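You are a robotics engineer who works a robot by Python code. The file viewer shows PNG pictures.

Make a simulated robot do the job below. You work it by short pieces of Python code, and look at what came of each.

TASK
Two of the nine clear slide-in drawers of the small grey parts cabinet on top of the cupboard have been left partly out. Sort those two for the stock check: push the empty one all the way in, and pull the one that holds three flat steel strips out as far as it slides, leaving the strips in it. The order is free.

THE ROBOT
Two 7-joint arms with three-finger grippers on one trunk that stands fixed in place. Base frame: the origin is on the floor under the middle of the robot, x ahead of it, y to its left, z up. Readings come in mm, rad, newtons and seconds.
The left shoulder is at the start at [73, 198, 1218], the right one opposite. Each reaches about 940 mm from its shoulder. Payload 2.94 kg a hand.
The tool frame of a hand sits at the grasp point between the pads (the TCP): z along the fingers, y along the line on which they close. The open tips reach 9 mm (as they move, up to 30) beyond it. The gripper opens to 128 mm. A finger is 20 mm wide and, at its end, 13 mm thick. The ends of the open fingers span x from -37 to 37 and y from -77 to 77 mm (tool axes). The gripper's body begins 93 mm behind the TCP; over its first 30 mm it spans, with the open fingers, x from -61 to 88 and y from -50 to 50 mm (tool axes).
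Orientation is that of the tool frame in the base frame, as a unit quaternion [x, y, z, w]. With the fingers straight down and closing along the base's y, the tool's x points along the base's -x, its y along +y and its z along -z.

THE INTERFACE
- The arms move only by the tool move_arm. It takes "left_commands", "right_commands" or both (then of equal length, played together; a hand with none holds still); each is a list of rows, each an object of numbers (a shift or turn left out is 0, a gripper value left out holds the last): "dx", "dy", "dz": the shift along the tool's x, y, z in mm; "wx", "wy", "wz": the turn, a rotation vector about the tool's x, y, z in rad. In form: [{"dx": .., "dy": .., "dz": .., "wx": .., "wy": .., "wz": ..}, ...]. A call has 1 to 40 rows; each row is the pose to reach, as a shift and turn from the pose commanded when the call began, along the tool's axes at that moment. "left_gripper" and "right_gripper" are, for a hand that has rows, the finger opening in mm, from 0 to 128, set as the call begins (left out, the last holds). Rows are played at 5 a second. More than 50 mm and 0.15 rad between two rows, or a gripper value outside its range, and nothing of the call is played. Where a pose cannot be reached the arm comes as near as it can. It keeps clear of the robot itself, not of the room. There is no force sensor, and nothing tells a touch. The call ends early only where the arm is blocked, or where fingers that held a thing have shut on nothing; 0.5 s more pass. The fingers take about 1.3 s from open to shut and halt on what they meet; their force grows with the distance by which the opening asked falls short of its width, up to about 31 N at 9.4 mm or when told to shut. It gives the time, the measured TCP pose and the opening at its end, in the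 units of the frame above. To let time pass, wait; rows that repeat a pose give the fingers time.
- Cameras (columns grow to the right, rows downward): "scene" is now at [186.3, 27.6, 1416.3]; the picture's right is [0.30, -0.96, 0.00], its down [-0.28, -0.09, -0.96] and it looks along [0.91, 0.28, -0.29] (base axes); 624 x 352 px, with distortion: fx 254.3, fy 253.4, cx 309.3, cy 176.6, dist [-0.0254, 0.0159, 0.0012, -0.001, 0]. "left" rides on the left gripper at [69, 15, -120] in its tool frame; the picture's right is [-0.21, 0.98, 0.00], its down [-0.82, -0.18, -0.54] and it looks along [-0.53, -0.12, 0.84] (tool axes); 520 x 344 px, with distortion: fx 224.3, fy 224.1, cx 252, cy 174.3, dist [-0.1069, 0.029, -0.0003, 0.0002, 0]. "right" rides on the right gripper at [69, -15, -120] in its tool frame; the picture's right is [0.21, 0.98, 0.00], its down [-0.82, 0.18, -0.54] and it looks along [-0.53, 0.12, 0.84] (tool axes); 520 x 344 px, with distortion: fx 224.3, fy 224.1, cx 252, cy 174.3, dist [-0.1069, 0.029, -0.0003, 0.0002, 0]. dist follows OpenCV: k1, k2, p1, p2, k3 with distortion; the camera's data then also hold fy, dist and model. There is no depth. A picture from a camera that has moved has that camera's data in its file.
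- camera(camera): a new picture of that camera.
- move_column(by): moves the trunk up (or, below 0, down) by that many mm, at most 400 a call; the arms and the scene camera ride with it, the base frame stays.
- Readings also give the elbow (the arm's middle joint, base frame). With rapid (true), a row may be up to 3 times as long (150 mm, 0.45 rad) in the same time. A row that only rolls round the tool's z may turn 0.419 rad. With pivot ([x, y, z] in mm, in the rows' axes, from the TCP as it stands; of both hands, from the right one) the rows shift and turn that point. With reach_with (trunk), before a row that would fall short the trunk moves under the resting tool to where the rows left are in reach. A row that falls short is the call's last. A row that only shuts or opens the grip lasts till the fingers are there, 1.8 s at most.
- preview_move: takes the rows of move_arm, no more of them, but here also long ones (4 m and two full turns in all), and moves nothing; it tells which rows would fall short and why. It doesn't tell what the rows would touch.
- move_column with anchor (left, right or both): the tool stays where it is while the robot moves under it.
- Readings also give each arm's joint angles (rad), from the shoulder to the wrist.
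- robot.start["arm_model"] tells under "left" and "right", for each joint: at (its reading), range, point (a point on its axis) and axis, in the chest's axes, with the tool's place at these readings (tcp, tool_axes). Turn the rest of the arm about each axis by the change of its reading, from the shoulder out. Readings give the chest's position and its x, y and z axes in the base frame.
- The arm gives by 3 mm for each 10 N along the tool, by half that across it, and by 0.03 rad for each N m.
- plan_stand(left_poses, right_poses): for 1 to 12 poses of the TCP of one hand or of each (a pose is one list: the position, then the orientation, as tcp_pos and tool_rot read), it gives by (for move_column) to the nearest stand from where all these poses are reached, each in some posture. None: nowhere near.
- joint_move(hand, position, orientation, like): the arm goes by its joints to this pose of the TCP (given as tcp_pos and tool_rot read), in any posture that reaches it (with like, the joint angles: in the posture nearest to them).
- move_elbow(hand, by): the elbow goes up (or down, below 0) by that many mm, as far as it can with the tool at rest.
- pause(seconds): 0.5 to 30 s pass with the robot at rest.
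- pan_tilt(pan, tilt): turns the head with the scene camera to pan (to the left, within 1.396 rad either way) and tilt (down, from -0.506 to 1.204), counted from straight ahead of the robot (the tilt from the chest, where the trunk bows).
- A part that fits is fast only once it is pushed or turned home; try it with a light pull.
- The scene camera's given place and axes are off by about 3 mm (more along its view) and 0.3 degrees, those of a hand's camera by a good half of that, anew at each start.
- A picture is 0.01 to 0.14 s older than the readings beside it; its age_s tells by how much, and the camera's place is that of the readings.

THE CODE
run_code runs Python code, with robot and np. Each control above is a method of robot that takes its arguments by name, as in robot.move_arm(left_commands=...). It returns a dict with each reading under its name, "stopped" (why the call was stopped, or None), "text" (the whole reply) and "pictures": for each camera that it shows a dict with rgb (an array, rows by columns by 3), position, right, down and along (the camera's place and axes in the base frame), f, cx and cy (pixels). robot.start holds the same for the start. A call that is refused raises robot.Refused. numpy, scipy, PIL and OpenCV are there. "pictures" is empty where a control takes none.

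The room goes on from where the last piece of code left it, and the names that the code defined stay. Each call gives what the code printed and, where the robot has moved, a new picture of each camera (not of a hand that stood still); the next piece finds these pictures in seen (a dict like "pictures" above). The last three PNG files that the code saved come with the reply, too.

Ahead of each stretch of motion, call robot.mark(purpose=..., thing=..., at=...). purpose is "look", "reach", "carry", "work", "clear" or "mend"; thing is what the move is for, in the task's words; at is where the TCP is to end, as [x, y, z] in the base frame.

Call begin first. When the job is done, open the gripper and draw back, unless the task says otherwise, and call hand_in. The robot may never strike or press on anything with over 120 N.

Request:
begin()

```text
The code runs in /workdir/runs/start0.
time: 0.0
left_tcp_pos: [475.2, 452.3, 1263.6]
left_tool_rot: [0.001, 1.0, 0.0, -0.001]
left_grip_width: 128.2
left_joint angles: [0.356, 2.131, 0.356, 1.508, 2.1, -1.803, 0.23]
left_elbow: [156.6, 501.2, 1409.9]
right_tcp_pos: [412.7, 13.6, 1312.2]
right_tool_rot: [-0.001, 1.0, 0.001, -0.001]
right_grip_width: 128.0
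right_joint angles: [2.307, 0.86, -0.881, 1.801, -1.026, 2.011, -1.475]
right_elbow: [417.9, -285.9, 1391.1]
trunk travel left (down, up): [-437.0, 110.0]
chest position: [46.7, 1.1, 1229.3]
chest axes: [[0.9011, 0.0, -0.4335], [0.0, 1.0, 0.0], [0.4335, 0.0, 0.9011]]
head pan, tilt: [0.3, 0.293]
at 0 s; pictures: scene, right, left
```

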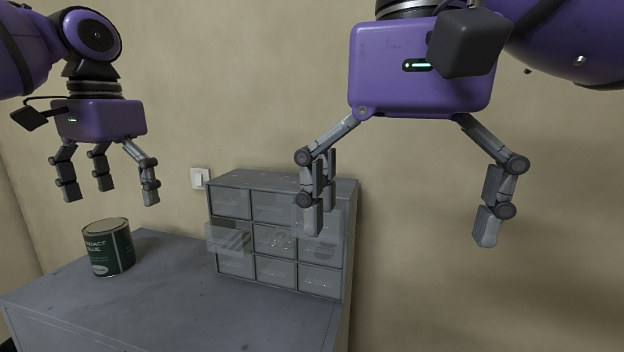

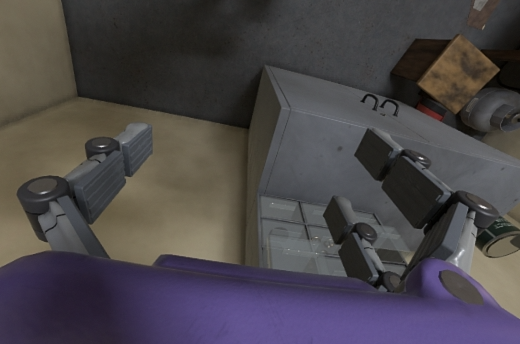

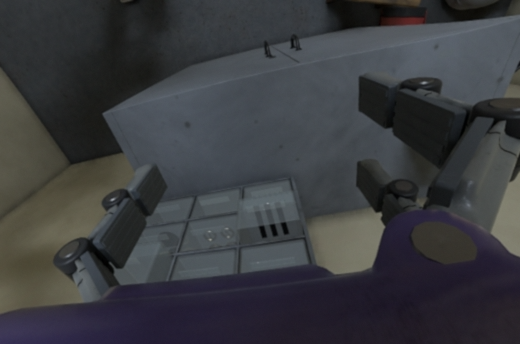

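```python
import cv2, json
from PIL import Image
S=robot.start
print(S.keys())
for k,v in S.items():
    if k not in('pictures','text'): print(k,v)
for c,p in S['pictures'].items():
    print(c,{k:(v if k!='rgb' else v.shape) for k,v in p.items()})
def crop(p,box,sc,name,gain=1.0):
    im=p['rgb'] if isinstance(p,dict) else p
    x0,y0,x1,y1=box
    c=cv2.resize(np.ascontiguousarray(im[y0:y1,x0:x1]),None,fx=sc,fy=sc,interpolation=cv2.INTER_CUBIC)
    c=np.clip(c.astype(float)*gain,0,255).astype(np.uint8)
    Image.fromarray(c).save(name)
P0=S['pictures']
crop(P0['scene'],(190,155,370,315),6,'a.png',1.5)
crop(P0['left'],(110,160,330,290),5,'b.png',1.7)
crop(P0['right'],(240,180,440,300),5,'c.png',1.5)
```

```text
dict_keys(['stopped', 'text', 'time', 'left_tcp_pos', 'left_tool_rot', 'left_grip_width', 'left_joint angles', 'left_elbow', 'right_tcp_pos', 'right_tool_rot', 'right_grip_width', 'right_joint angles', 'right_elbow', 'trunk travel left (down, up)', 'chest position', 'chest axes', 'head pan, tilt', 'pictures', 'arm_model'])
stopped None
time 0.0
left_tcp_pos [475.2, 452.3, 1263.6]
left_tool_rot [0.001, 1.0, 0.0, -0.001]
left_grip_width 128.2
left_joint angles [0.356, 2.131, 0.356, 1.508, 2.1, -1.803, 0.23]
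left_elbow [156.6, 501.2, 1409.9]
right_tcp_pos [412.7, 13.6, 1312.2]
right_tool_rot [-0.001, 1.0, 0.001, -0.001]
right_grip_width 128.0
right_joint angles [2.307, 0.86, -0.881, 1.801, -1.026, 2.011, -1.475]
right_elbow [417.9, -285.9, 1391.1]
trunk travel left (down, up) [-437.0, 110.0]
chest position [46.7, 1.1, 1229.3]
chest axes [[0.9011, 0.0, -0.4335], [0.0, 1.0, 0.0], [0.4335, 0.0, 0.9011]]
head pan, tilt [0.3, 0.293]
arm_model {'left': {'at': [0.35675, 2.13157, 0.35552, 1.50762, 2.09946, -1.80362, 0.22951], 'range': [[-1.15192, 2.96706], [-0.40143, 2.56563], [-2.56563, 2.56563], [0.03491, 2.51327], [-2.86234, 2.86234], [-2.00713, 2.00713], [-3.00197, 3.00197]], 'point': [[20.0, 125.6, 0.0], [27.5, 198.2, 1.3], [17.7, 291.2, 57.7], [18.6, 499.5, 207.6], [95.3, 502.9, 289.1], [267.5, 452.3, 430.5], [291.4, 452.3, 380.9]], 'axis': [[0.0, -0.9553, -0.2955], [0.937, -0.1032, 0.3336], [0.09, -0.8516, -0.5164], [0.6425, 0.4458, -0.6232], [-0.7538, 0.2214, -0.6187], [-0.205, -0.9738, -0.0987], [-0.4336, 0.0, 0.9011]], 'slides': [False, False, False, False, False, False, False], 'tcp': [370.7, 452.3, 216.0], 'tool_axes': [[-0.9011, 0.0, -0.4336], [0.0, 1.0, 0.0], [0.4336, 0.0, -0.9011]]}, 'right': {'at': [2.30802, 0.8601, -0.88174, 1.80118, -1.02556, 2.00992, -1.47393], 'range': [[-1.15192, 2.96706], [-0.40143, 2.56563], [-2.56563, 2.56563], [0.03491, 2.51327], [-2.86234, 2.86234], [-2.00713, 2.00713], [-3.00197, 3.00197]], 'point': [[20.0, -125.6, 0.0], [36.0, -187.9, 34.4], [104.5, -225.0, 111.0], [260.4, -285.0, 305.9], [250.3, -192.5, 368.1], [190.0, 13.2, 447.2], [213.9, 13.3, 397.6]], 'axis': [[0.0, -0.9553, 0.2955], [0.6722, -0.2188, -0.7073], [0.6272, -0.3393, 0.7011], [-0.769, -0.4128, 0.4882], [-0.2637, 0.9004, 0.3459], [-0.8967, -0.0967, -0.4319], [0.4339, 0.001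, -0.901]], 'slides': [False, False, False, False, False, False, False], 'tcp': [293.3, 13.5, 232.7], 'tool_axes': [[-0.901, 0.0, -0.4339], [-0.0005, 1.0, 0.0009], [0.4339, 0.001, -0.901]]}}
scene {'position': array([ 186.3,   27.6, 1416.3]), 'right': array([ 0.2956, -0.9553,  0.    ]), 'down': array([-0.2761, -0.0854, -0.9573]), 'along': array([ 0.9145,  0.2829, -0.2891]), 'f': 254.3, 'cx': 309.3, 'cy': 176.6, 'fy': 253.4, 'dist': array([-0.0254,  0.0159,  0.0012, -0.001 ,  0.    ]), 'model': 'radial', 'age_s': 0.044, 'rgb': (352, 624, 3)}
right {'position': array([ 342.8,   -2. , 1432. ]), 'right': array([-0.2137,  0.9769,  0.0011]), 'down': array([0.822 , 0.1793, 0.5404]), 'along': array([ 0.5277,  0.1164, -0.8414]), 'f': 224.3, 'cx': 252.0, 'cy': 174.3, 'fy': 224.1, 'dist': array([-0.1069,  0.029 , -0.0003,  0.0002,  0.    ]), 'model': 'radial', 'age_s': 0.049, 'rgb': (344, 520, 3)}
left {'position': array([ 406.5,  467.4, 1382.4]), 'right': array([0.2148, 0.9767, 0.    ]), 'down': array([ 0.8212, -0.1806,  0.5413]), 'along': array([ 0.5287, -0.1162, -0.8408]), 'f': 224.3, 'cx': 252.0, 'cy': 174.3, 'fy': 224.1, 'dist': array([-0.1069,  0.029 , -0.0003,  0.0002,  0.    ]), 'model': 'radial', 'age_s': 0.02, 'rgb': (344, 520, 3)}
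at 0 s; pictures: a.png, b.png, c.png
```

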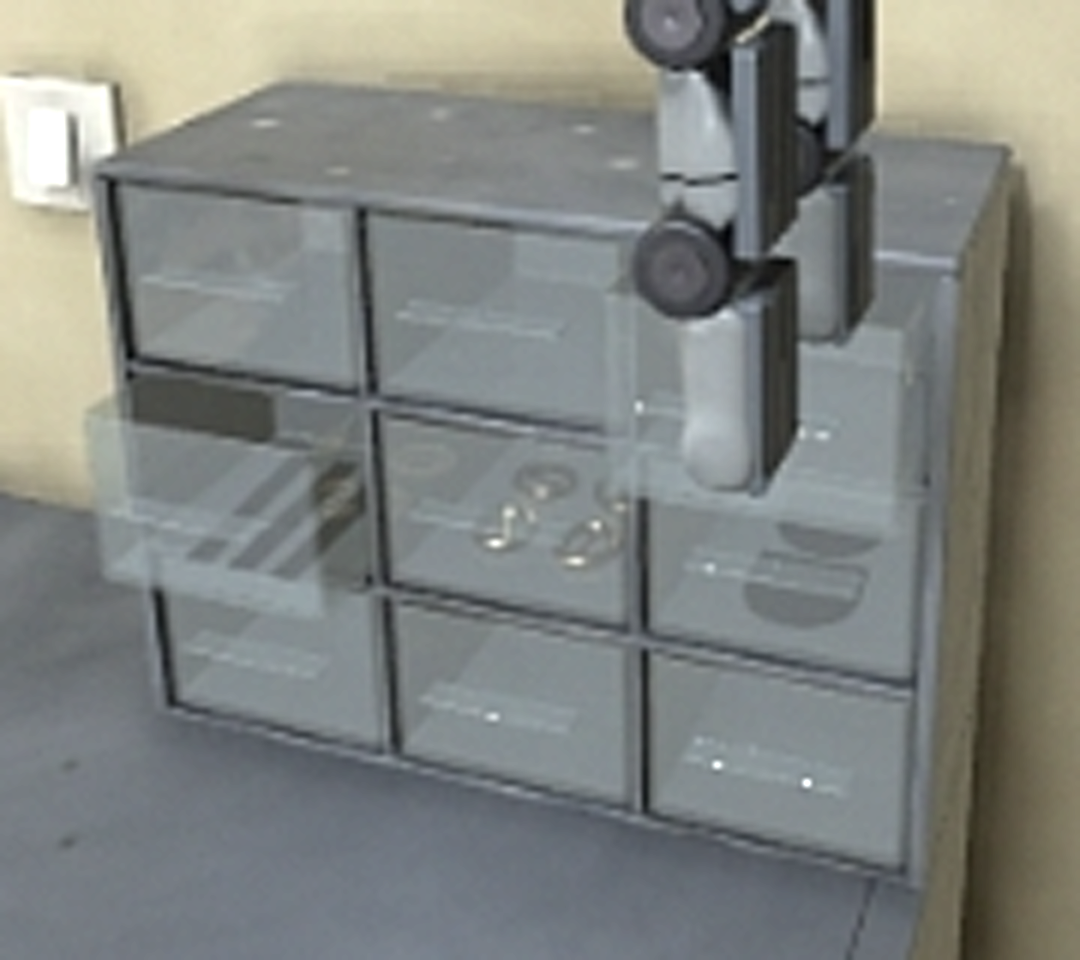

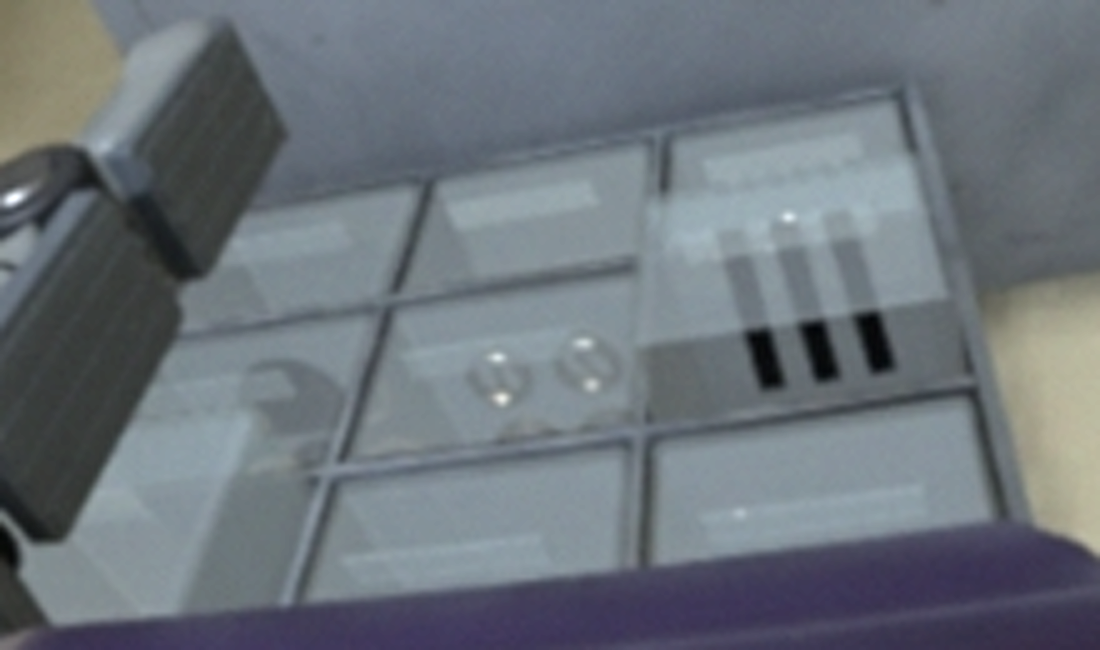

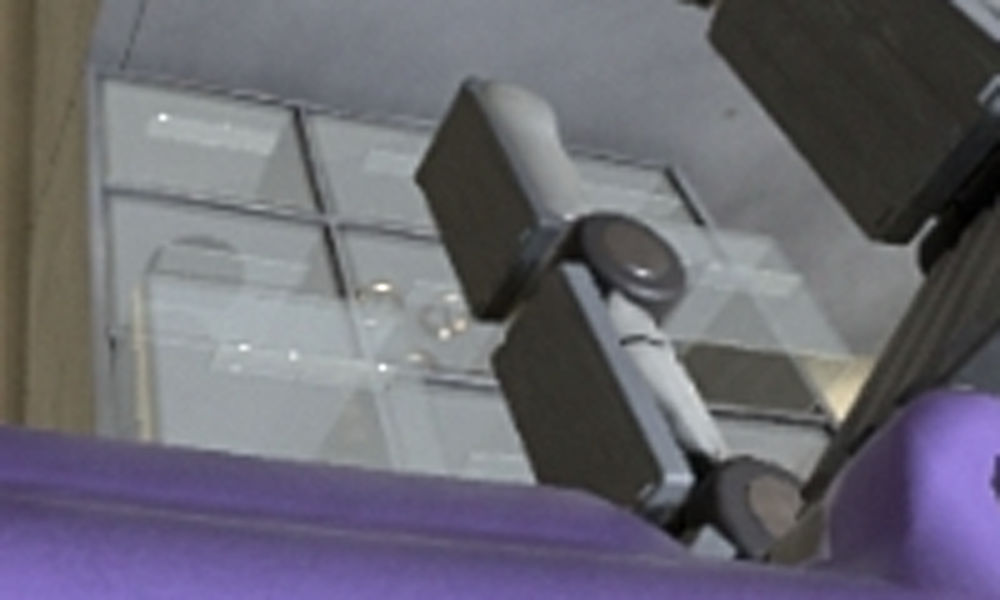

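```python
from scipy.optimize import least_squares
from scipy.spatial.transform import Rotation as Rot, Slerp
def K(p): return np.array([[p['f'],0,p['cx']],[0,p['fy'],p['cy']],[0,0,1.]])
def Rc(p): 
    M=np.array([p['right'],p['down'],p['along']],float)
    u,_,vt=np.linalg.svd(M); return u@vt
def ray(p,uv):
    n=cv2.undistortPointsIter(np.array([[uv]],float),K(p),np.array(p['dist'],float),None,None,(3,50,1e-9))[0,0]
    d=Rc(p).T@np.array([n[0],n[1],1]); return np.array(p['position'],float),d/np.linalg.norm(d)
def proj(p,X):
    X=np.atleast_2d(np.array(X,float))
    Xc=(X-np.array(p['position']))@Rc(p).T
    return cv2.projectPoints(Xc,np.zeros(3),np.zeros(3),K(p),np.array(p['dist'],float))[0][:,0]
def tri(obs):
    A=np.zeros((3,3));b=np.zeros(3)
    for p,uv in obs:
        o,d=ray(p,uv);M=np.eye(3)-np.outer(d,d);A+=M;b+=M@o
    X=np.linalg.solve(A,b)
    return X,[np.round(proj(p,X)[0]-uv,1) for p,uv in obs]
def un(box,sc): return lambda u,v: np.array([box[0]+(u+.5)/sc-.5,box[1]+(v+.5)/sc-.5])
s=un((190,155),6);l=un((110,160),5);r=un((240,180),5)
sc,le,ri=P0['scene'],P0['left'],P0['right']
pts={'BL':[(sc,s(163,712)),(le,l(910,85))],
'c1b':[(sc,s(391,757)),(le,l(660,135))],
'c2b':[(sc,s(641,816)),(le,l(425,177)),(ri,r(298,105))],
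'c2r2':[(sc,s(641,641)),(le,l(381,304)),(ri,r(331,221))],
'c1r1':[(sc,s(372,401)),(le,l(640,432))],
'Lr1':[(sc,s(122,364)),(le,l(982,385))],
'BR':[(sc,s(918,882)),(ri,r(92,70))],
'Rr2':[(sc,s(922,688)),(ri,r(98,188))],
'D_topL':[(sc,s(85,410)),(le,l(948,298))],
'D_topR':[(sc,s(313,452)),(le,l(637,345))],
'D_botL':[(sc,s(106,580)),(le,l(915,155))],
'D_botR':[(sc,s(324,617)),(le,l(648,197))],
}
for k,o in pts.items():
    X,e=tri(o);print(k,X.round(1),e)
```

```text
BL [738.2 499.1 900.5] [array([ 0. , -0.1]), array([ 0. , -0.1])]
c1b [738.1 366.6 905. ] [array([ 0.1, -0.1]), array([ 0. , -0.1])]
c2b [738.7 234.4 902.7] [array([0.6, 0.1]), array([ 0. , -0.5]), array([0.4, 0.4])]
c2r2 [ 738.5  234.  1000.3] [array([ 0.2, -0.4]), array([ 0.1, -0.6]), array([0. , 0.1])]
c1r1 [ 741.8  365.1 1097. ] [array([-0.1,  0.1]), array([-0. ,  0.2])]
Lr1 [ 738.6  496.9 1099.8] [array([ 0.2, -0.4]), array([ 0. , -0.6])]
BR [742.9 105.2 895.9] [array([0.2, 0.1]), array([0.2, 0.1])]
Rr2 [743.  106.9 998. ] [array([0.5, 0.3]), array([0.5, 0.3])]
D_topL [ 699.5  488.8 1093.9] [array([-0.2,  0.2]), array([-0. ,  0.4])]
D_topR [ 703.5  373.4 1089. ] [array([-0.2,  0.3]), array([-0.1,  0.5])]
D_botL [ 701.5  490.3 1004.6] [array([ 0.2, -0.2]), array([ 0.1, -0.4])]
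D_botR [ 701.   374.1 1006. ] [array([-0.4,  0.5]), array([-0.1,  0.7])]
at 0 s; pictures: none, as the robot has not moved
```

```python
def avg(cam,n=8):
    ims=[]
    for i in range(n):
        p=robot.camera(camera=cam)['pictures'][cam]; ims.append(p['rgb'].astype(np.float32))
    p=dict(p);p['rgb']=np.mean(ims,0);return p
def crop2(p,box,sc,name,lo=None,hi=None,marks=None,lines=None):
    x0,y0,x1,y1=box
    c=p['rgb'][y0:y1,x0:x1].astype(np.float32)
    if lo is None: lo,hi=np.percentile(c,1),np.percentile(c,99.5)
    c=cv2.resize(np.ascontiguousarray(c),None,fx=sc,fy=sc,interpolation=cv2.INTER_CUBIC)
    c=np.clip((c-lo)/(hi-lo)*255,0,255).astype(np.uint8)
    f=lambda uv:(int(round((uv[0]-x0+.5)*sc-.5)),int(round((uv[1]-y0+.5)*sc-.5)))
    if marks is not None:
        for uv in proj(p,marks): cv2.circle(c,f(uv),3,(255,0,0),-1)
    if lines is not None:
        for a,b in lines:
            q=proj(p,np.linspace(a,b,8))
            for i in range(7): cv2.line(c,f(q[i]),f(q[i+1]),(255,0,0),1)
    Image.fromarray(c).save(name)
A0={c:avg(c) for c in('scene','left','right')}
crop2(A0['scene'],(198,180,298,285),10,'a.png',50,130)
crop2(A0['left'],(215,170,320,280),10,'b.png',45,115)
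crop2(A0['scene'],(275,180,365,305),9,'c.png',50,130)
```

```text
at 0 s; pictures: a.png, b.png, c.png
```

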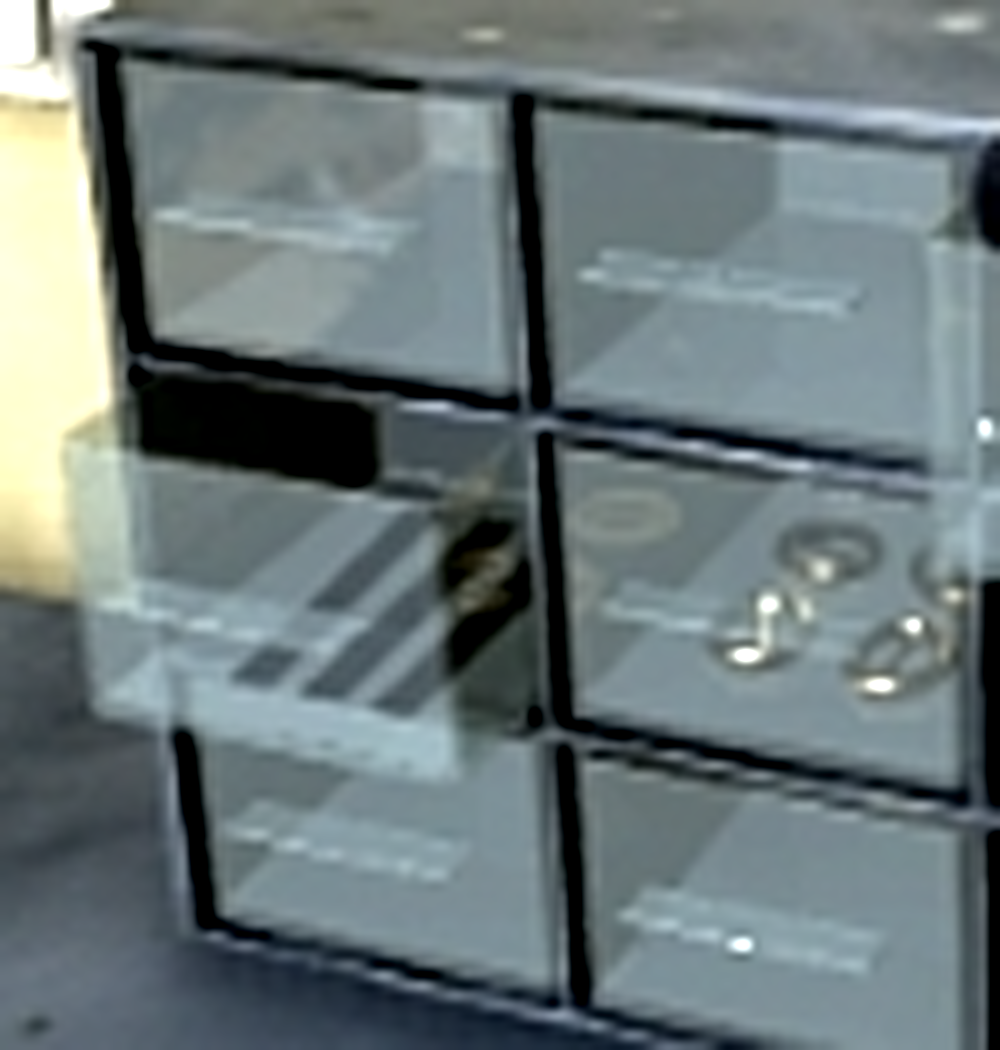

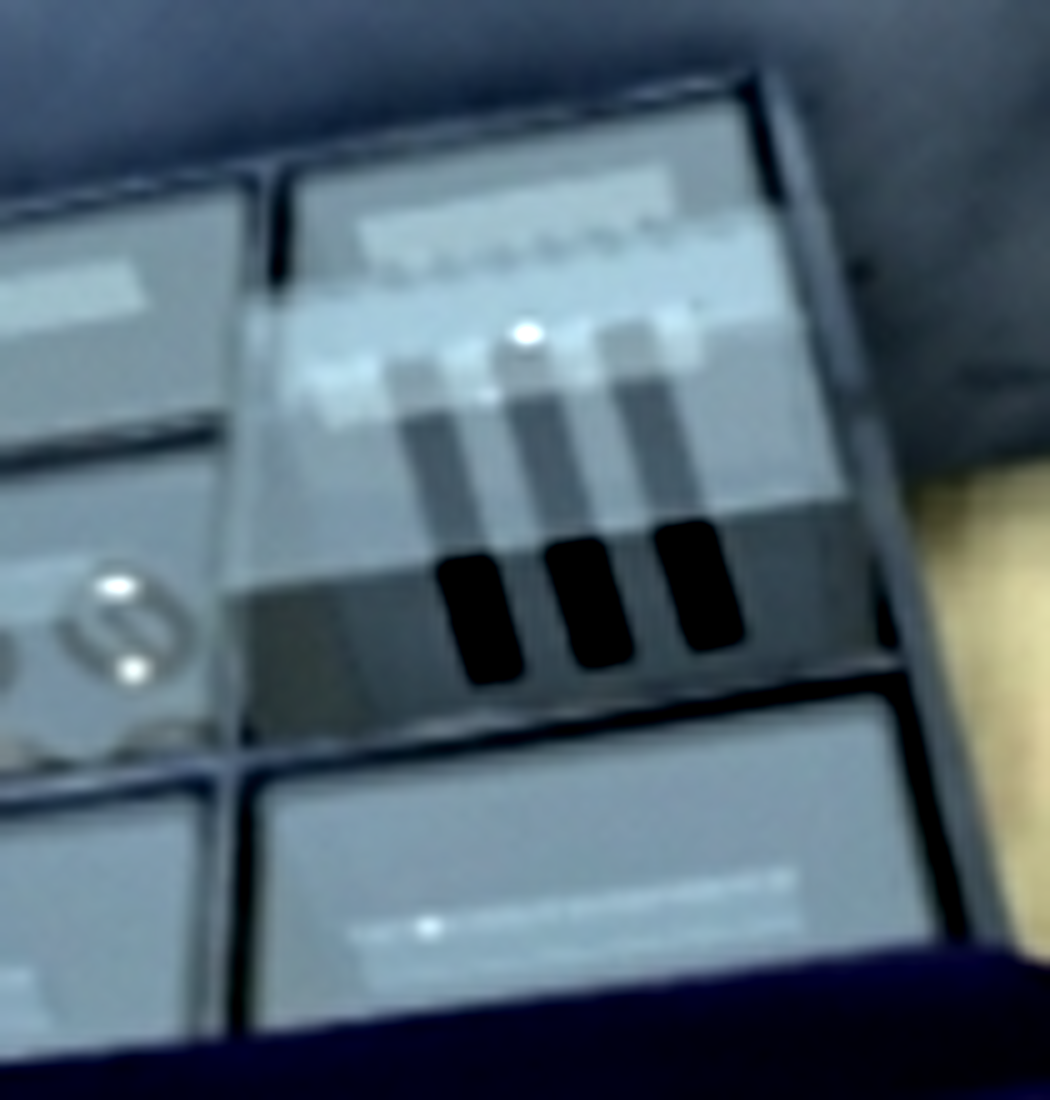

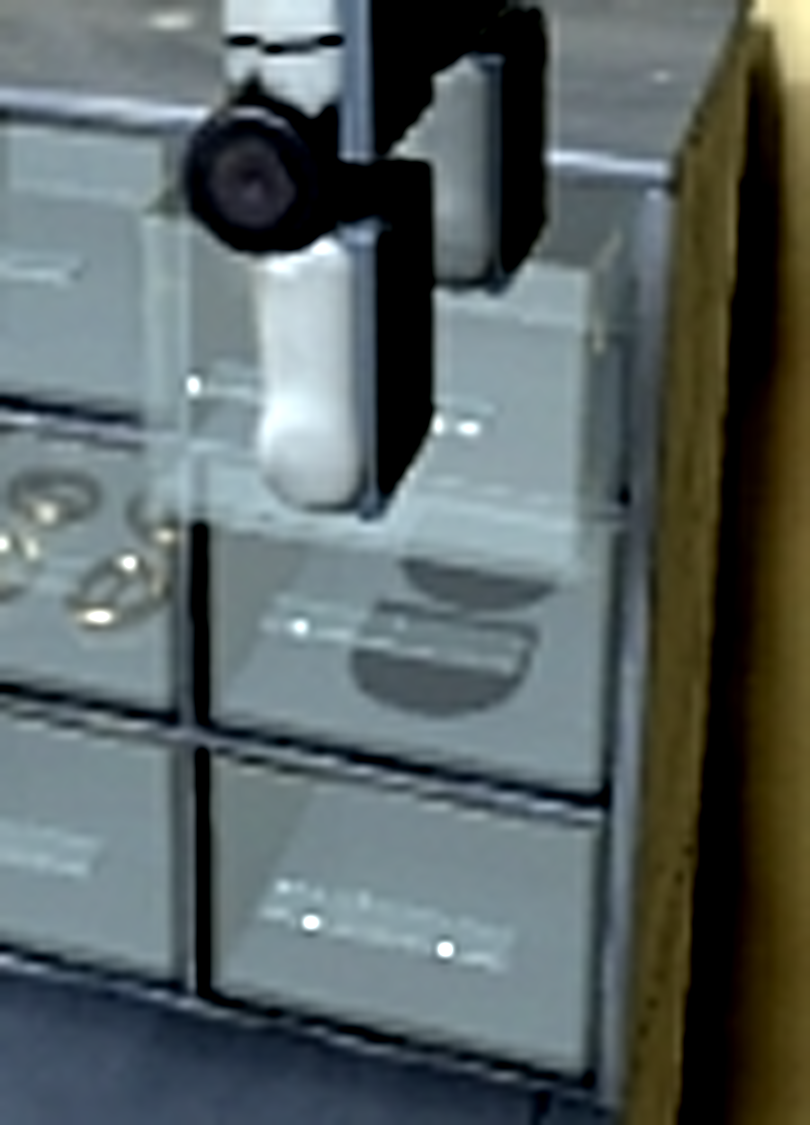

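```python
s=un((198,180),10);l=un((215,170),10);s2=un((275,180),9)
pts={'TL beadL':[(sc,s(155,212)),(le,l(795,878))],
'TL beadR':[(sc,s(395,245)),(le,l(350,937))],
'TL rootR':[(sc,s(415,228)),(le,l(367,990))],
'BL beadL':[(sc,s(225,830)),(le,l(668,172))],
'BL beadR':[(sc,s(450,876)),(le,l(360,224))],
'D beadL':[(sc,s(95,605)),(le,l(695,318))],
'D beadR':[(sc,s(335,648)),(le,l(310,380))],
'D rootR':[(sc,s(375,622)),(le,l(328,428))],
'D topL':[(sc,s(62,440)),(le,l(845,497))],
'D topR':[(sc,s(440,500)),(le,l(225,595))],
'D botL':[(sc,s(98,718)),(le,l(778,210))],
'D botR':[(sc,s(462,782)),(le,l(245,295))],
'E botL':[(sc,s2(150,515)),(le,un((110,160),5)(255,412)),(ri,r(352,305))],
'E botR':[(sc,s2(578,590)),(ri,r(145,275))],
'E beadL':[(sc,s2(190,385)),(ri,r(390,368))],
'E beadR':[(sc,s2(482,430)),(ri,r(228,346))],
}
for k,o in pts.items():
    X,e=tri(o);print(k,X.round(1),e)
def onplane(p,uv,ax,val):
    o,d=ray(p,uv);return o+d*(val-o[ax])/d[ax]
s1=un((190,155),6)
print('TL',onplane(sc,s1(97,172),0,739),'TR',onplane(sc,s1(957,260),0,739))
print('back',onplane(sc,s1(283,83),2,1200),onplane(sc,s1(1010,147),2,1200))
print('E',onplane(sc,s2(578,590),2,1102),onplane(sc,s2(150,515),2,1102),onplane(sc,s2(590,268),2,1188),onplane(sc,s2(145,212),2,1188))
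for uv in [(0,299),(139,228),(335,351),(115,275),(92,268),(136,262)]: print(uv,onplane(sc,np.array(uv,float),2,900))
for uv in [(103,114),(519,16)]: print(uv,onplane(le,np.array(uv,float),2,900))
print(onplane(ri,np.array((281,109.)),2,900))
crop2(A0['right'],(250,185,360,280),10,'a.png',50,130)
crop2(A0['scene'],(0,0,624,352),2,'b.png',0,180)
```

```text
TL beadL [ 723.   468.2 1153.4] [array([ 0., -0.]), array([ 0., -0.])]
TL beadR [ 723.3  393.5 1152.7] [array([-0.,  0.]), array([-0. ,  0.1])]
TL rootR [ 734.8  394.  1154.1] [array([ 0.2, -0.4]), array([ 0. , -0.6])]
BL beadL [722.1 468.5 957.2] [array([ 0.1, -0.1]), array([ 0. , -0.2])]
BL beadR [723.  394.2 956.2] [array([-0.1,  0.1]), array([-0. ,  0.1])]
D beadL [ 682.6  468.6 1055.8] [array([ 0.3, -0.4]), array([ 0.1, -0.6])]
D beadR [ 682.4  394.2 1056. ] [array([ 0.2, -0.2]), array([ 0. , -0.4])]
D rootR [ 698.8  393.7 1053.3] [array([-0.1,  0.1]), array([-0. ,  0.2])]
D topL [ 700.   488.8 1092.5] [array([ 0., -0.]), array([ 0., -0.])]
D topR [ 703.3  373.6 1090.3] [array([-0.2,  0.3]), array([-0.1,  0.4])]
D botL [ 701.3  489.8 1004.5] [array([ 0.2, -0.2]), array([ 0.1, -0.4])]
D botR [ 701.3  373.7 1005.1] [array([-0.3,  0.4]), array([-0.1,  0.6])]
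E botL [ 700.6  221.4 1095.3] [array([4.4, 0.8]), array([ 0.6, -0.8]), array([4.5, 1. ])]
E botR [ 702.6  115.  1092.2] [array([0.2, 0.1]), array([0.2, 0.1])]
E beadL [ 683.5  212.2 1144. ] [array([0.9, 0.8]), array([1.1, 0.9])]
E beadR [ 671.   135.2 1151.9] [array([-0.1, -0.1]), array([-0.1, -0.1])]
TL [ 739.          498.82395984 1195.64433567] TR [ 739.          101.95965919 1198.40607276]
back [ 889.74491134  495.90553247 1200.        ] [ 888.24768014   99.51083338 1200.        ]
E [ 687.44428148  112.91733582 1102.        ] [ 690.08976302  228.74563362 1102.        ] [ 692.20371499  113.90809916 1188.        ] [ 693.11263637  229.38511834 1188.        ]
(0, 299) [480.55384574 992.41637072 900.        ]
(139, 228) [889.43205366 997.51343651 900.        ]
(335, 351) [594.90071922  95.95924496 900.        ]
(115, 275) [637.62918069 794.42985611 900.        ]
(92, 268) [641.16288633 899.23501107 900.        ]
(136, 262) [706.73499265 792.94033668 900.        ]
(103, 114) [477.01297538 103.87598358 900.        ]
(519, 16) [472.41140738 965.6612542  900.        ]
[479.86074865  99.69982085 900.        ]
at 0 s; pictures: a.png, b.png
```

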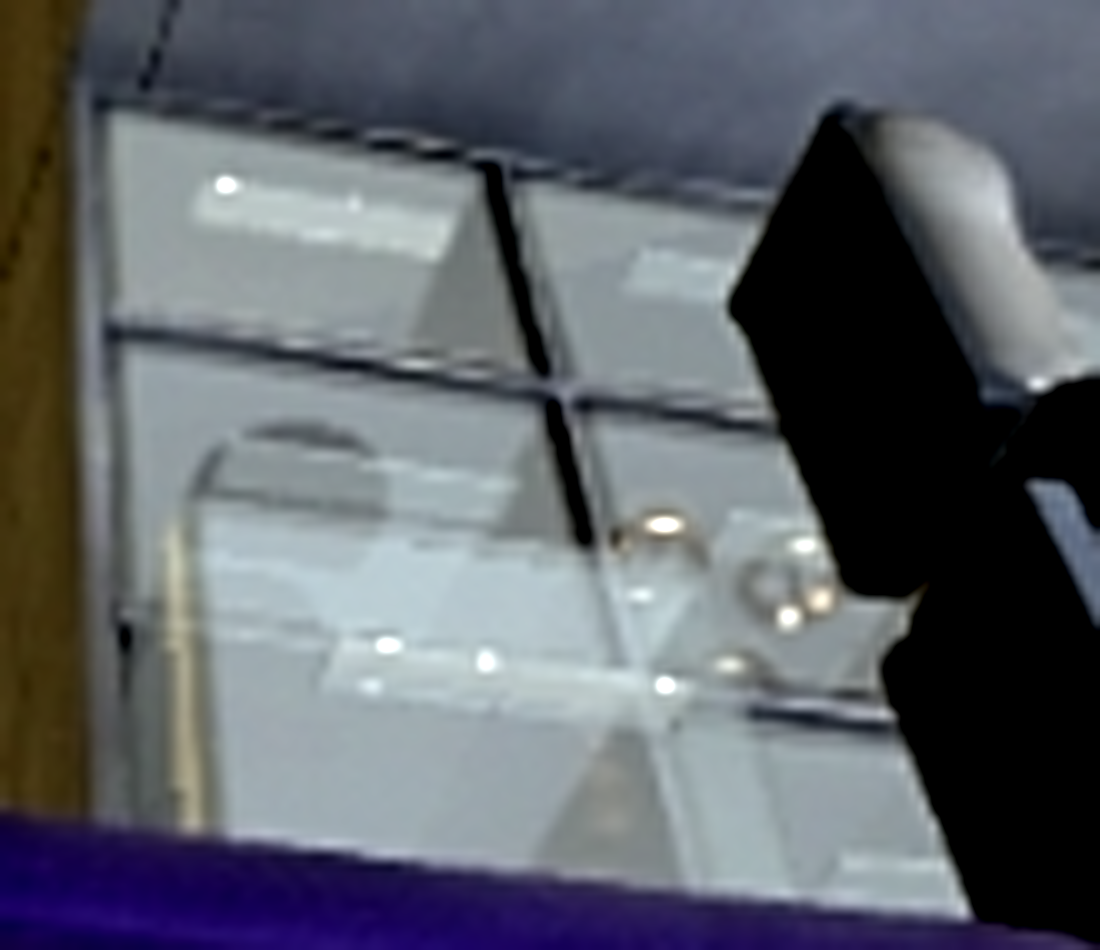

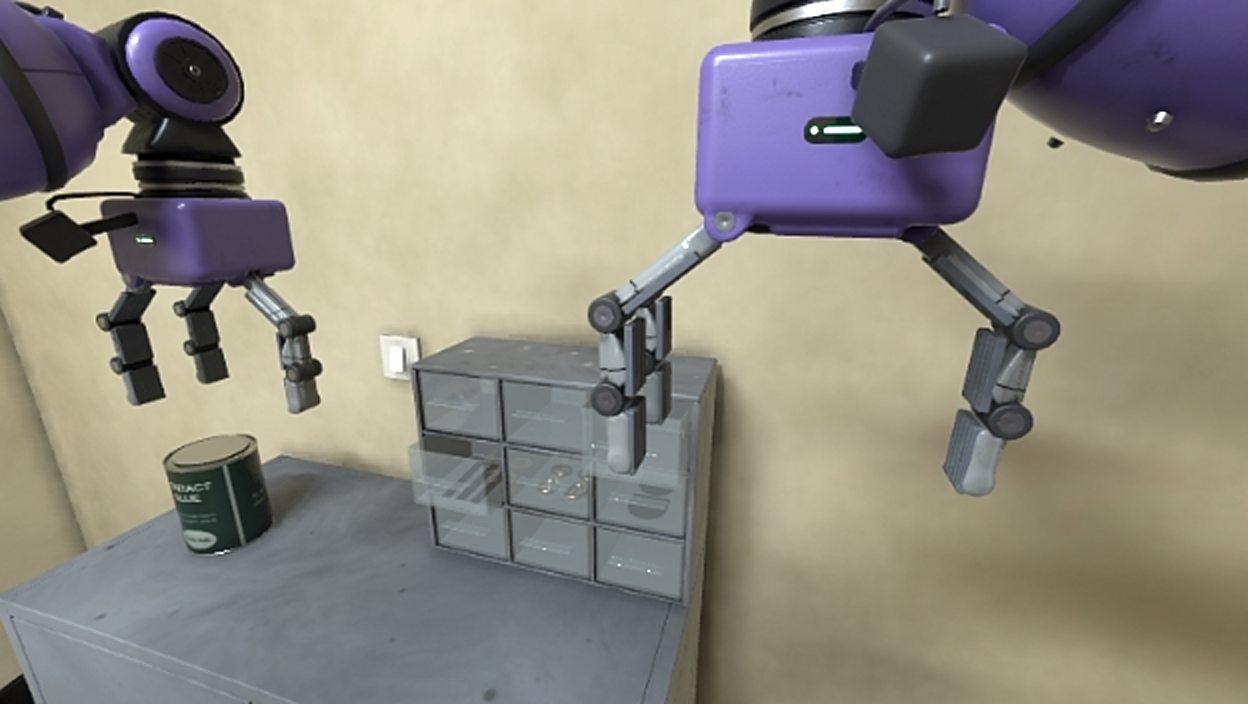

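```python
st={h:(np.array(S[h+'_tcp_pos'],float),Rot.from_quat(S[h+'_tool_rot'])) for h in('left','right')}
def ori(z,y):
    z=np.array(z,float);z/=np.linalg.norm(z);y=np.array(y,float);y-=z*(y@z);y/=np.linalg.norm(y)
    return Rot.from_matrix(np.c_[np.cross(y,z),y,z])
def rows(h,poses):
    p0,R0=st[h];out=[]
    for p,R in poses:
        d=R0.inv().apply(np.array(p,float)-p0);w=(R0.inv()*R).as_rotvec()
        out.append(dict(dx=float(d[0]),dy=float(d[1]),dz=float(d[2]),wx=float(w[0]),wy=float(w[1]),wz=float(w[2])))
    return out
def ease(n):
    t=np.arange(1,n+1)/n;return 0.35*t+0.65*(3*t**2-2*t**3)
def path(h,p1,R1,n,via=None,start=None):
    p0,R0=start or st[h];p1=np.array(p1,float)
    sl=Slerp([0,1],Rot.concatenate([R0,R1]));out=[]
    for t in ease(n):
        t=min(t,1.0)
        p=p0+(p1-p0)*t if via is None else (1-t)**2*p0+2*t*(1-t)*np.array(via,float)+t*t*p1
        out.append((p,sl(t)))
    return out
for name,h,p,R,p2 in [
 ('L grip y up','left',[620,431,1055],ori([1,0,0],[0,0,1]),[[670,431,1055],[520,431,1055]]),
 ('L grip y down','left',[620,431,1055],ori([1,0,0],[0,0,-1]),[[670,431,1055],[520,431,1055]]),
 ('R push y up','right',[610,170,1160],ori([1,0,0],[0,0,1]),[[712,170,1160]]),
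 ('R push y down','right',[610,170,1160],ori([1,0,0],[0,0,-1]),[[712,170,1160]]),
 ('R push y left','right',[610,170,1152],ori([1,0,0],[0,1,0]),[[700,170,1152]]),
 ('L push y up','left',[610,170,1160],ori([1,0,0],[0,0,1]),[[712,170,1160]]),
 ('L push y down','left',[610,170,1160],ori([1,0,0],[0,0,-1]),[[712,170,1160]]),
 ]:
    try:
        o=robot.preview_move(**{h+'_commands':rows(h,path(h,p,R,20)+[(q,R) for q in p2])})
        print(name,':',o['text'],'\n',[k for k in o])
    except robot.Refused as e: print(name,'refused',e)
```

```text
L grip y up : every row is in reach 
 ['stopped', 'text', 'every row is in reach', 'pictures']
L grip y down : every row is in reach 
 ['stopped', 'text', 'every row is in reach', 'pictures']
R push y up : every row is in reach 
 ['stopped', 'text', 'every row is in reach', 'pictures']
R push y down : right hand would fall short: row 2, 3, 4, 5, 6, 7, 8, 9, 10, 11, 12, 13, 14, 15, 16, 17, 18, 19, 20, 21 (row 2: the arm would meet the robot's body; short by 3.0 mm and 0.017 rad; another posture of the arm reaches the last pose; with reach_with the robot looks for a place from which the rows are in reach) 
 ['stopped', 'text', 'right hand would fall short', 'pictures']
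R push y left : every row is in reach 
 ['stopped', 'text', 'every row is in reach', 'pictures']
L push y up : every row is in reach 
 ['stopped', 'text', 'every row is in reach', 'pictures']
L push y down : every row is in reach 
 ['stopped', 'text', 'every row is in reach', 'pictures']
at 0 s; pictures: scene
```

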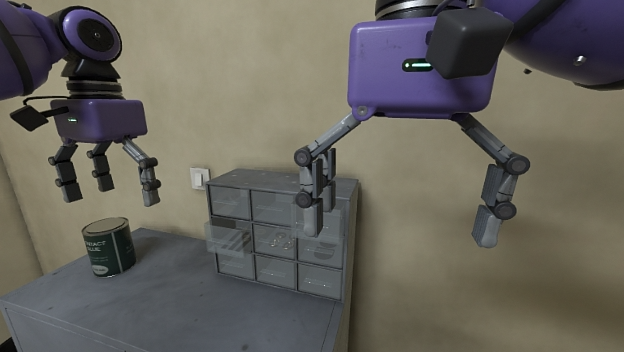

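```python
AM=S['arm_model'];Cp=np.array(S['chest position']);CA=np.array(S['chest axes']).T
def fk(h,q):
    m=AM[h];R=np.eye(3);t=np.zeros(3);pts=[]
    for i in range(7):
        a=np.array(m['axis'][i]);a/=np.linalg.norm(a);p=np.array(m['point'][i])
        pts.append(Cp+CA@(R@p+t))
        Ri=Rot.from_rotvec(a*(q[i]-m['at'][i])).as_matrix()
        t=R@(p-Ri@p)+t;R=R@Ri
    return Cp+CA@(R@np.array(m['tcp'])+t),Rot.from_matrix(CA@R@np.array(m['tool_axes']).T),np.array(pts)
def ik(h,q,p,R):
    q=np.array(q,float);rg=np.array(AM[h]['range'])
    def f(x):
        a,b,_=fk(h,x);return np.r_[(a-p),(b*R.inv()).as_rotvec()*300,(x-q)*3]
    return least_squares(f,np.clip(q,rg[:,0]+1e-4,rg[:,1]-1e-4),bounds=(rg[:,0],rg[:,1])).x
for h in('left','right'): print(fk(h,S[h+'_joint angles'])[0])
for name,h,p,R,p2 in [
 ('L grip y up','left',[620,431,1055],ori([1,0,0],[0,0,1]),[[670,431,1055],[520,431,1055]]),
 ('L grip y down','left',[620,431,1055],ori([1,0,0],[0,0,-1]),[[670,431,1055],[520,431,1055]]),
 ('R push y up','right',[610,170,1160],ori([1,0,0],[0,0,1]),[[712,170,1160]]),
 ('R push y left','right',[610,170,1152],ori([1,0,0],[0,1,0]),[[700,170,1152]]),
 ('L push y up','left',[610,170,1160],ori([1,0,0],[0,0,1]),[[712,170,1160]]),
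 ('L push y down','left',[610,170,1160],ori([1,0,0],[0,0,-1]),[[712,170,1160]]),
 ]:
    q=np.array(S[h+'_joint angles']);print(name,q)
    ps=path(h,p,R,20)+[(np.array(x,float),R) for x in p2]
    for i,(a,b) in enumerate(ps):
        q=ik(h,q,a,b)
        if i==9 or i>=19: 
            P=fk(h,q)[2];print('  ',i,q.round(2),'elbow',P[3].round(),'wrist',P[5].round())
```

```text
[ 474.44500143  453.19198138 1262.89743383]
[ 412.06173229   14.35099126 1311.70600122]
L grip y up [ 0.356  2.131  0.356  1.508  2.1   -1.803  0.23 ]
   9 [ 0.3   1.59  0.49  2.21  0.98 -1.49  0.03] elbow [ 132.  560. 1225.] wrist [ 389.  362. 1318.]
   19 [ 0.15  1.04  0.21  2.03 -0.23 -0.35 -0.32] elbow [  56.  515. 1035.] wrist [ 382.  431. 1055.]
   20 [ 0.32  1.06  0.1   1.9  -0.21 -0.34 -0.33] elbow [ 105.  513. 1034.] wrist [ 432.  431. 1055.]
   21 [-0.17  0.91  0.41  2.24 -0.24 -0.29 -0.35] elbow [ -49.  496. 1039.] wrist [ 282.  431. 1055.]
L grip y down [ 0.356  2.131  0.356  1.508  2.1   -1.803  0.23 ]
   9 [ 0.32  1.29  0.73  1.88  1.6  -1.38  0.9 ] elbow [ 115.  549. 1124.] wrist [ 389.  521. 1318.]
   19 [ 0.41  0.41  0.59  2.04  0.83 -0.65  1.24] elbow [101. 350. 887.] wrist [ 382.  431. 1055.]
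   20 [ 0.53  0.44  0.55  1.91  0.79 -0.63  1.23] elbow [147. 349. 893.] wrist [ 432.  431. 1055.]
   21 [ 0.16  0.36  0.68  2.26  0.97 -0.63  1.22] elbow [  0. 344. 891.] wrist [ 282.  431. 1055.]
R push y up [ 2.307  0.86  -0.881  1.801 -1.026  2.011 -1.475]
   9 [ 2.11  0.9  -0.99  2.24 -1.99  1.57 -0.68] elbow [ 428. -310. 1328.] wrist [ 353.   12. 1395.]
   19 [ 2.26  0.38 -1.76  1.89 -2.86  1.88  0.53] elbow [ 446. -119. 1318.] wrist [ 372.  170. 1160.]
   20 [ 2.28  0.4  -1.86  1.62 -2.86  1.57  0.53] elbow [ 445. -124. 1324.] wrist [ 474.  170. 1160.]
R push y left [ 2.307  0.86  -0.881  1.801 -1.026  2.011 -1.475]
   9 [ 2.31  0.72 -1.17  2.09 -1.9   1.84 -1.34] elbow [ 431. -233. 1377.] wrist [ 343.   91. 1401.]
   19 [ 2.26  0.37 -1.78  1.89 -2.86  1.88 -1.03] elbow [ 445. -116. 1315.] wrist [ 372.  170. 1152.]
   20 [ 2.28  0.39 -1.87  1.65 -2.86  1.61 -1.02] elbow [ 445. -121. 1322.] wrist [ 462.  170. 1152.]
L push y up [ 0.356  2.131  0.356  1.508  2.1   -1.803  0.23 ]
   9 [ 0.29  2.24  0.43  2.28  1.31 -1.25  0.53] elbow [ 162.  476. 1439.] wrist [ 384.  232. 1371.]
   19 [-0.56  2.57  0.69  2.36 -0.08 -1.48  0.82] elbow [ 309.  395. 1403.] wrist [ 372.  170. 1160.]
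   20 [-0.8   2.57  0.96  2.01 -0.1  -1.22  0.7 ] elbow [ 330.  401. 1359.] wrist [ 474.  170. 1160.]
L push y down [ 0.356  2.131  0.356  1.508  2.1   -1.803  0.23 ]
   9 [ 0.42  1.52  0.58  2.13  1.61 -1.25  1.33] elbow [ 143.  557. 1204.] wrist [ 384.  391. 1371.]
   19 [ 0.74  0.66 -0.2   2.44 -0.21 -1.22  2.33] elbow [229. 384. 942.] wrist [ 372.  170. 1160.]
   20 [ 0.9   0.65 -0.21  2.12 -0.17 -1.05  2.33] elbow [281. 366. 964.] wrist [ 474.  170. 1160.]
at 0 s; pictures: none, as the robot has not moved
```

```python
RG=ori([1,0,0],[0,0,1])
pre=np.array([625,431,1055.])
ps=path('left',pre,RG,20,via=[540,436,1085])
rest=[(np.array(x,float),RG) for x in([670,431,1055],[580,431,1055],[545,431,1060],[560,300,1120],[620,170,1155],[700,170,1155])]
print(robot.preview_move(left_commands=rows('left',ps+rest))['text'])
q=np.array(S['left_joint angles'])
for i,(a,b) in enumerate(ps+rest):
    q=ik('left',q,a,b);P=fk('left',q)[2]
    if i%4==3 or i>19:print(i,a.round(),q.round(2),'elbow',P[3].round(),'wrist',P[5].round())
def show(o):
    print({k:o[k] for k in o if k.startswith('left') or k in('stopped','time','chest position')})
def go(h,poses,grip=None):
    kw={h+'_commands':rows(h,poses)}
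    if grip is not None: kw[h+'_gripper']=grip
    o=robot.move_arm(**kw);st[h]=(np.array(poses[-1][0],float),poses[-1][1]);show(o);return o
robot.mark(purpose='reach',thing='drawer that holds three flat steel strips',at=pre.tolist())
o=go('left',ps,grip=30);print(o['text'])
```

```text
every row is in reach
3 [ 493.  448. 1217.] [ 0.44  1.96  0.37  1.77  1.79 -1.71  0.25] elbow [ 149.  529. 1356.] wrist [ 452.  412. 1449.]
7 [ 526.  442. 1152.] [ 0.34  1.68  0.45  2.12  1.23 -1.59  0.16] elbow [ 141.  556. 1258.] wrist [ 408.  368. 1345.]
11 [ 565.  436. 1097.] [ 0.14  1.47  0.36  2.29  0.56 -1.22  0.01] elbow [ 102.  561. 1180.] wrist [ 372.  363. 1216.]
15 [ 602.  433. 1066.] [ 0.1   1.26  0.2   2.18 -0.03 -0.73 -0.12] elbow [  68.  546. 1105.] wrist [ 371.  397. 1108.]
19 [ 625.  431. 1055.] [ 0.15  1.09  0.18  2.02 -0.32 -0.36 -0.19] elbow [  62.  522. 1048.] wrist [ 387.  431. 1055.]
20 [ 670.  431. 1055.] [ 0.31  1.11  0.07  1.9  -0.3  -0.35 -0.2 ] elbow [ 106.  520. 1046.] wrist [ 432.  431. 1055.]
21 [ 580.  431. 1055.] [ 0.    1.04  0.28  2.12 -0.33 -0.35 -0.2 ] elbow [  16.  517. 1047.] wrist [ 342.  431. 1055.]
22 [ 545.  431. 1060.] [-0.11  1.    0.36  2.2  -0.33 -0.33 -0.2 ] elbow [ -20.  513. 1053.] wrist [ 307.  431. 1060.]
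23 [ 560.  300. 1120.] [ 0.21  1.1   0.09  2.47 -0.21 -0.85 -0.35] elbow [  78.  522. 1047.] wrist [ 322.  300. 1120.]
24 [ 620.  170. 1155.] [ 0.79  0.83 -0.31  2.41 -0.23 -1.24 -0.61] elbow [243. 426. 985.] wrist [ 382.  170. 1155.]
25 [ 700.  170. 1155.] [ 0.92  0.8  -0.33  2.16 -0.2  -1.1  -0.61] elbow [282. 408. 997.] wrist [ 462.  170. 1155.]
{'stopped': None, 'time': 4.4, 'left_tcp_pos': [625.4, 432.1, 1054.7], 'left_tool_rot': [0.501, 0.5, 0.5, 0.499], 'left_grip_width': 30.5, 'left_joint angles': [0.155, 1.072, 0.187, 2.012, -0.286, -0.351, -0.236], 'left_elbow': [60.5, 517.8, 1041.5], "left joints allow a turn about the tool's z of": [3.84, -5.934], 'chest position': [46.9, 1.3, 1229.3]}
time: 4.4
left_tcp_pos: [625.4, 432.1, 1054.7]
left_tool_rot: [0.501, 0.5, 0.5, 0.499]
left_grip_width: 30.5
left_joint angles: [0.155, 1.072, 0.187, 2.012, -0.286, -0.351, -0.236]
left_elbow: [60.5, 517.8, 1041.5]
right_tcp_pos: [412.8, 13.8, 1312.2]
right_tool_rot: [-0.001, 1.0, 0.001, -0.001]
right_grip_width: 128.0
right_joint angles: [2.307, 0.86, -0.881, 1.801, -1.026, 2.011, -1.473]
right_elbow: [417.9, -285.9, 1391.1]
left joints allow a turn about the tool's z of: [3.84, -5.934]
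trunk travel left (down, up): [-437.0, 110.0]
chest position: [46.9, 1.3, 1229.3]
chest axes: [[0.9011, -0.0001, -0.4337], [0.0, 1.0, -0.0002], [0.4337, 0.0001, 0.9011]]
head pan, tilt: [0.3, 0.293]
at 4 s; pictures: scene, left
```

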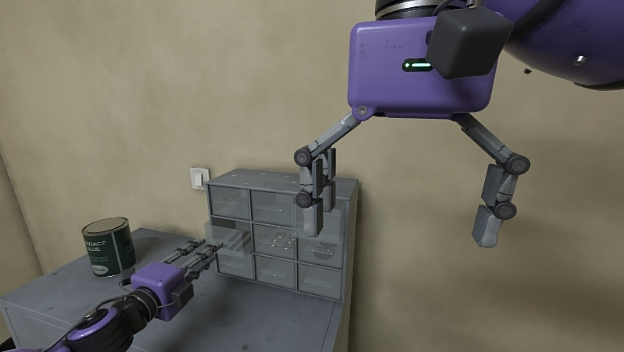

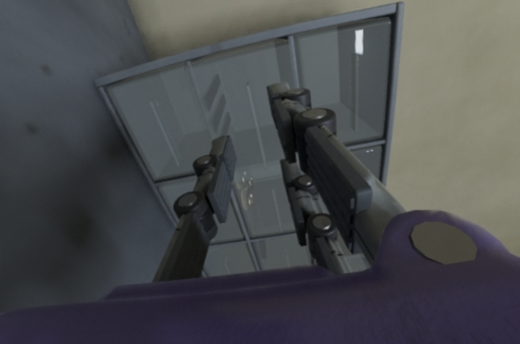

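```python
A1={c:avg(c,10) for c in('scene','left')}
print({k:v for k,v in A1['left'].items() if k!='rgb'})
crop2(A1['left'],(175,25,325,205),6,'a.png',25,95)
crop2(A1['scene'],(165,205,265,290),10,'b.png',20,150)
crop2(A1['left'],(85,0,415,290),3,'c.png',25,105)
```

```text
{'position': array([ 505.9,  500.1, 1069.1]), 'right': array([ 0.0025, -0.2157,  0.9765]), 'down': array([-0.5399, -0.8223, -0.1802]), 'along': array([ 0.8418, -0.5267, -0.1184]), 'f': 224.3, 'cx': 252.0, 'cy': 174.3, 'fy': 224.1, 'dist': array([-0.1069,  0.029 , -0.0003,  0.0002,  0.    ]), 'model': 'radial', 'age_s': 0.029}
at 4 s; pictures: a.png, b.png, c.png
```

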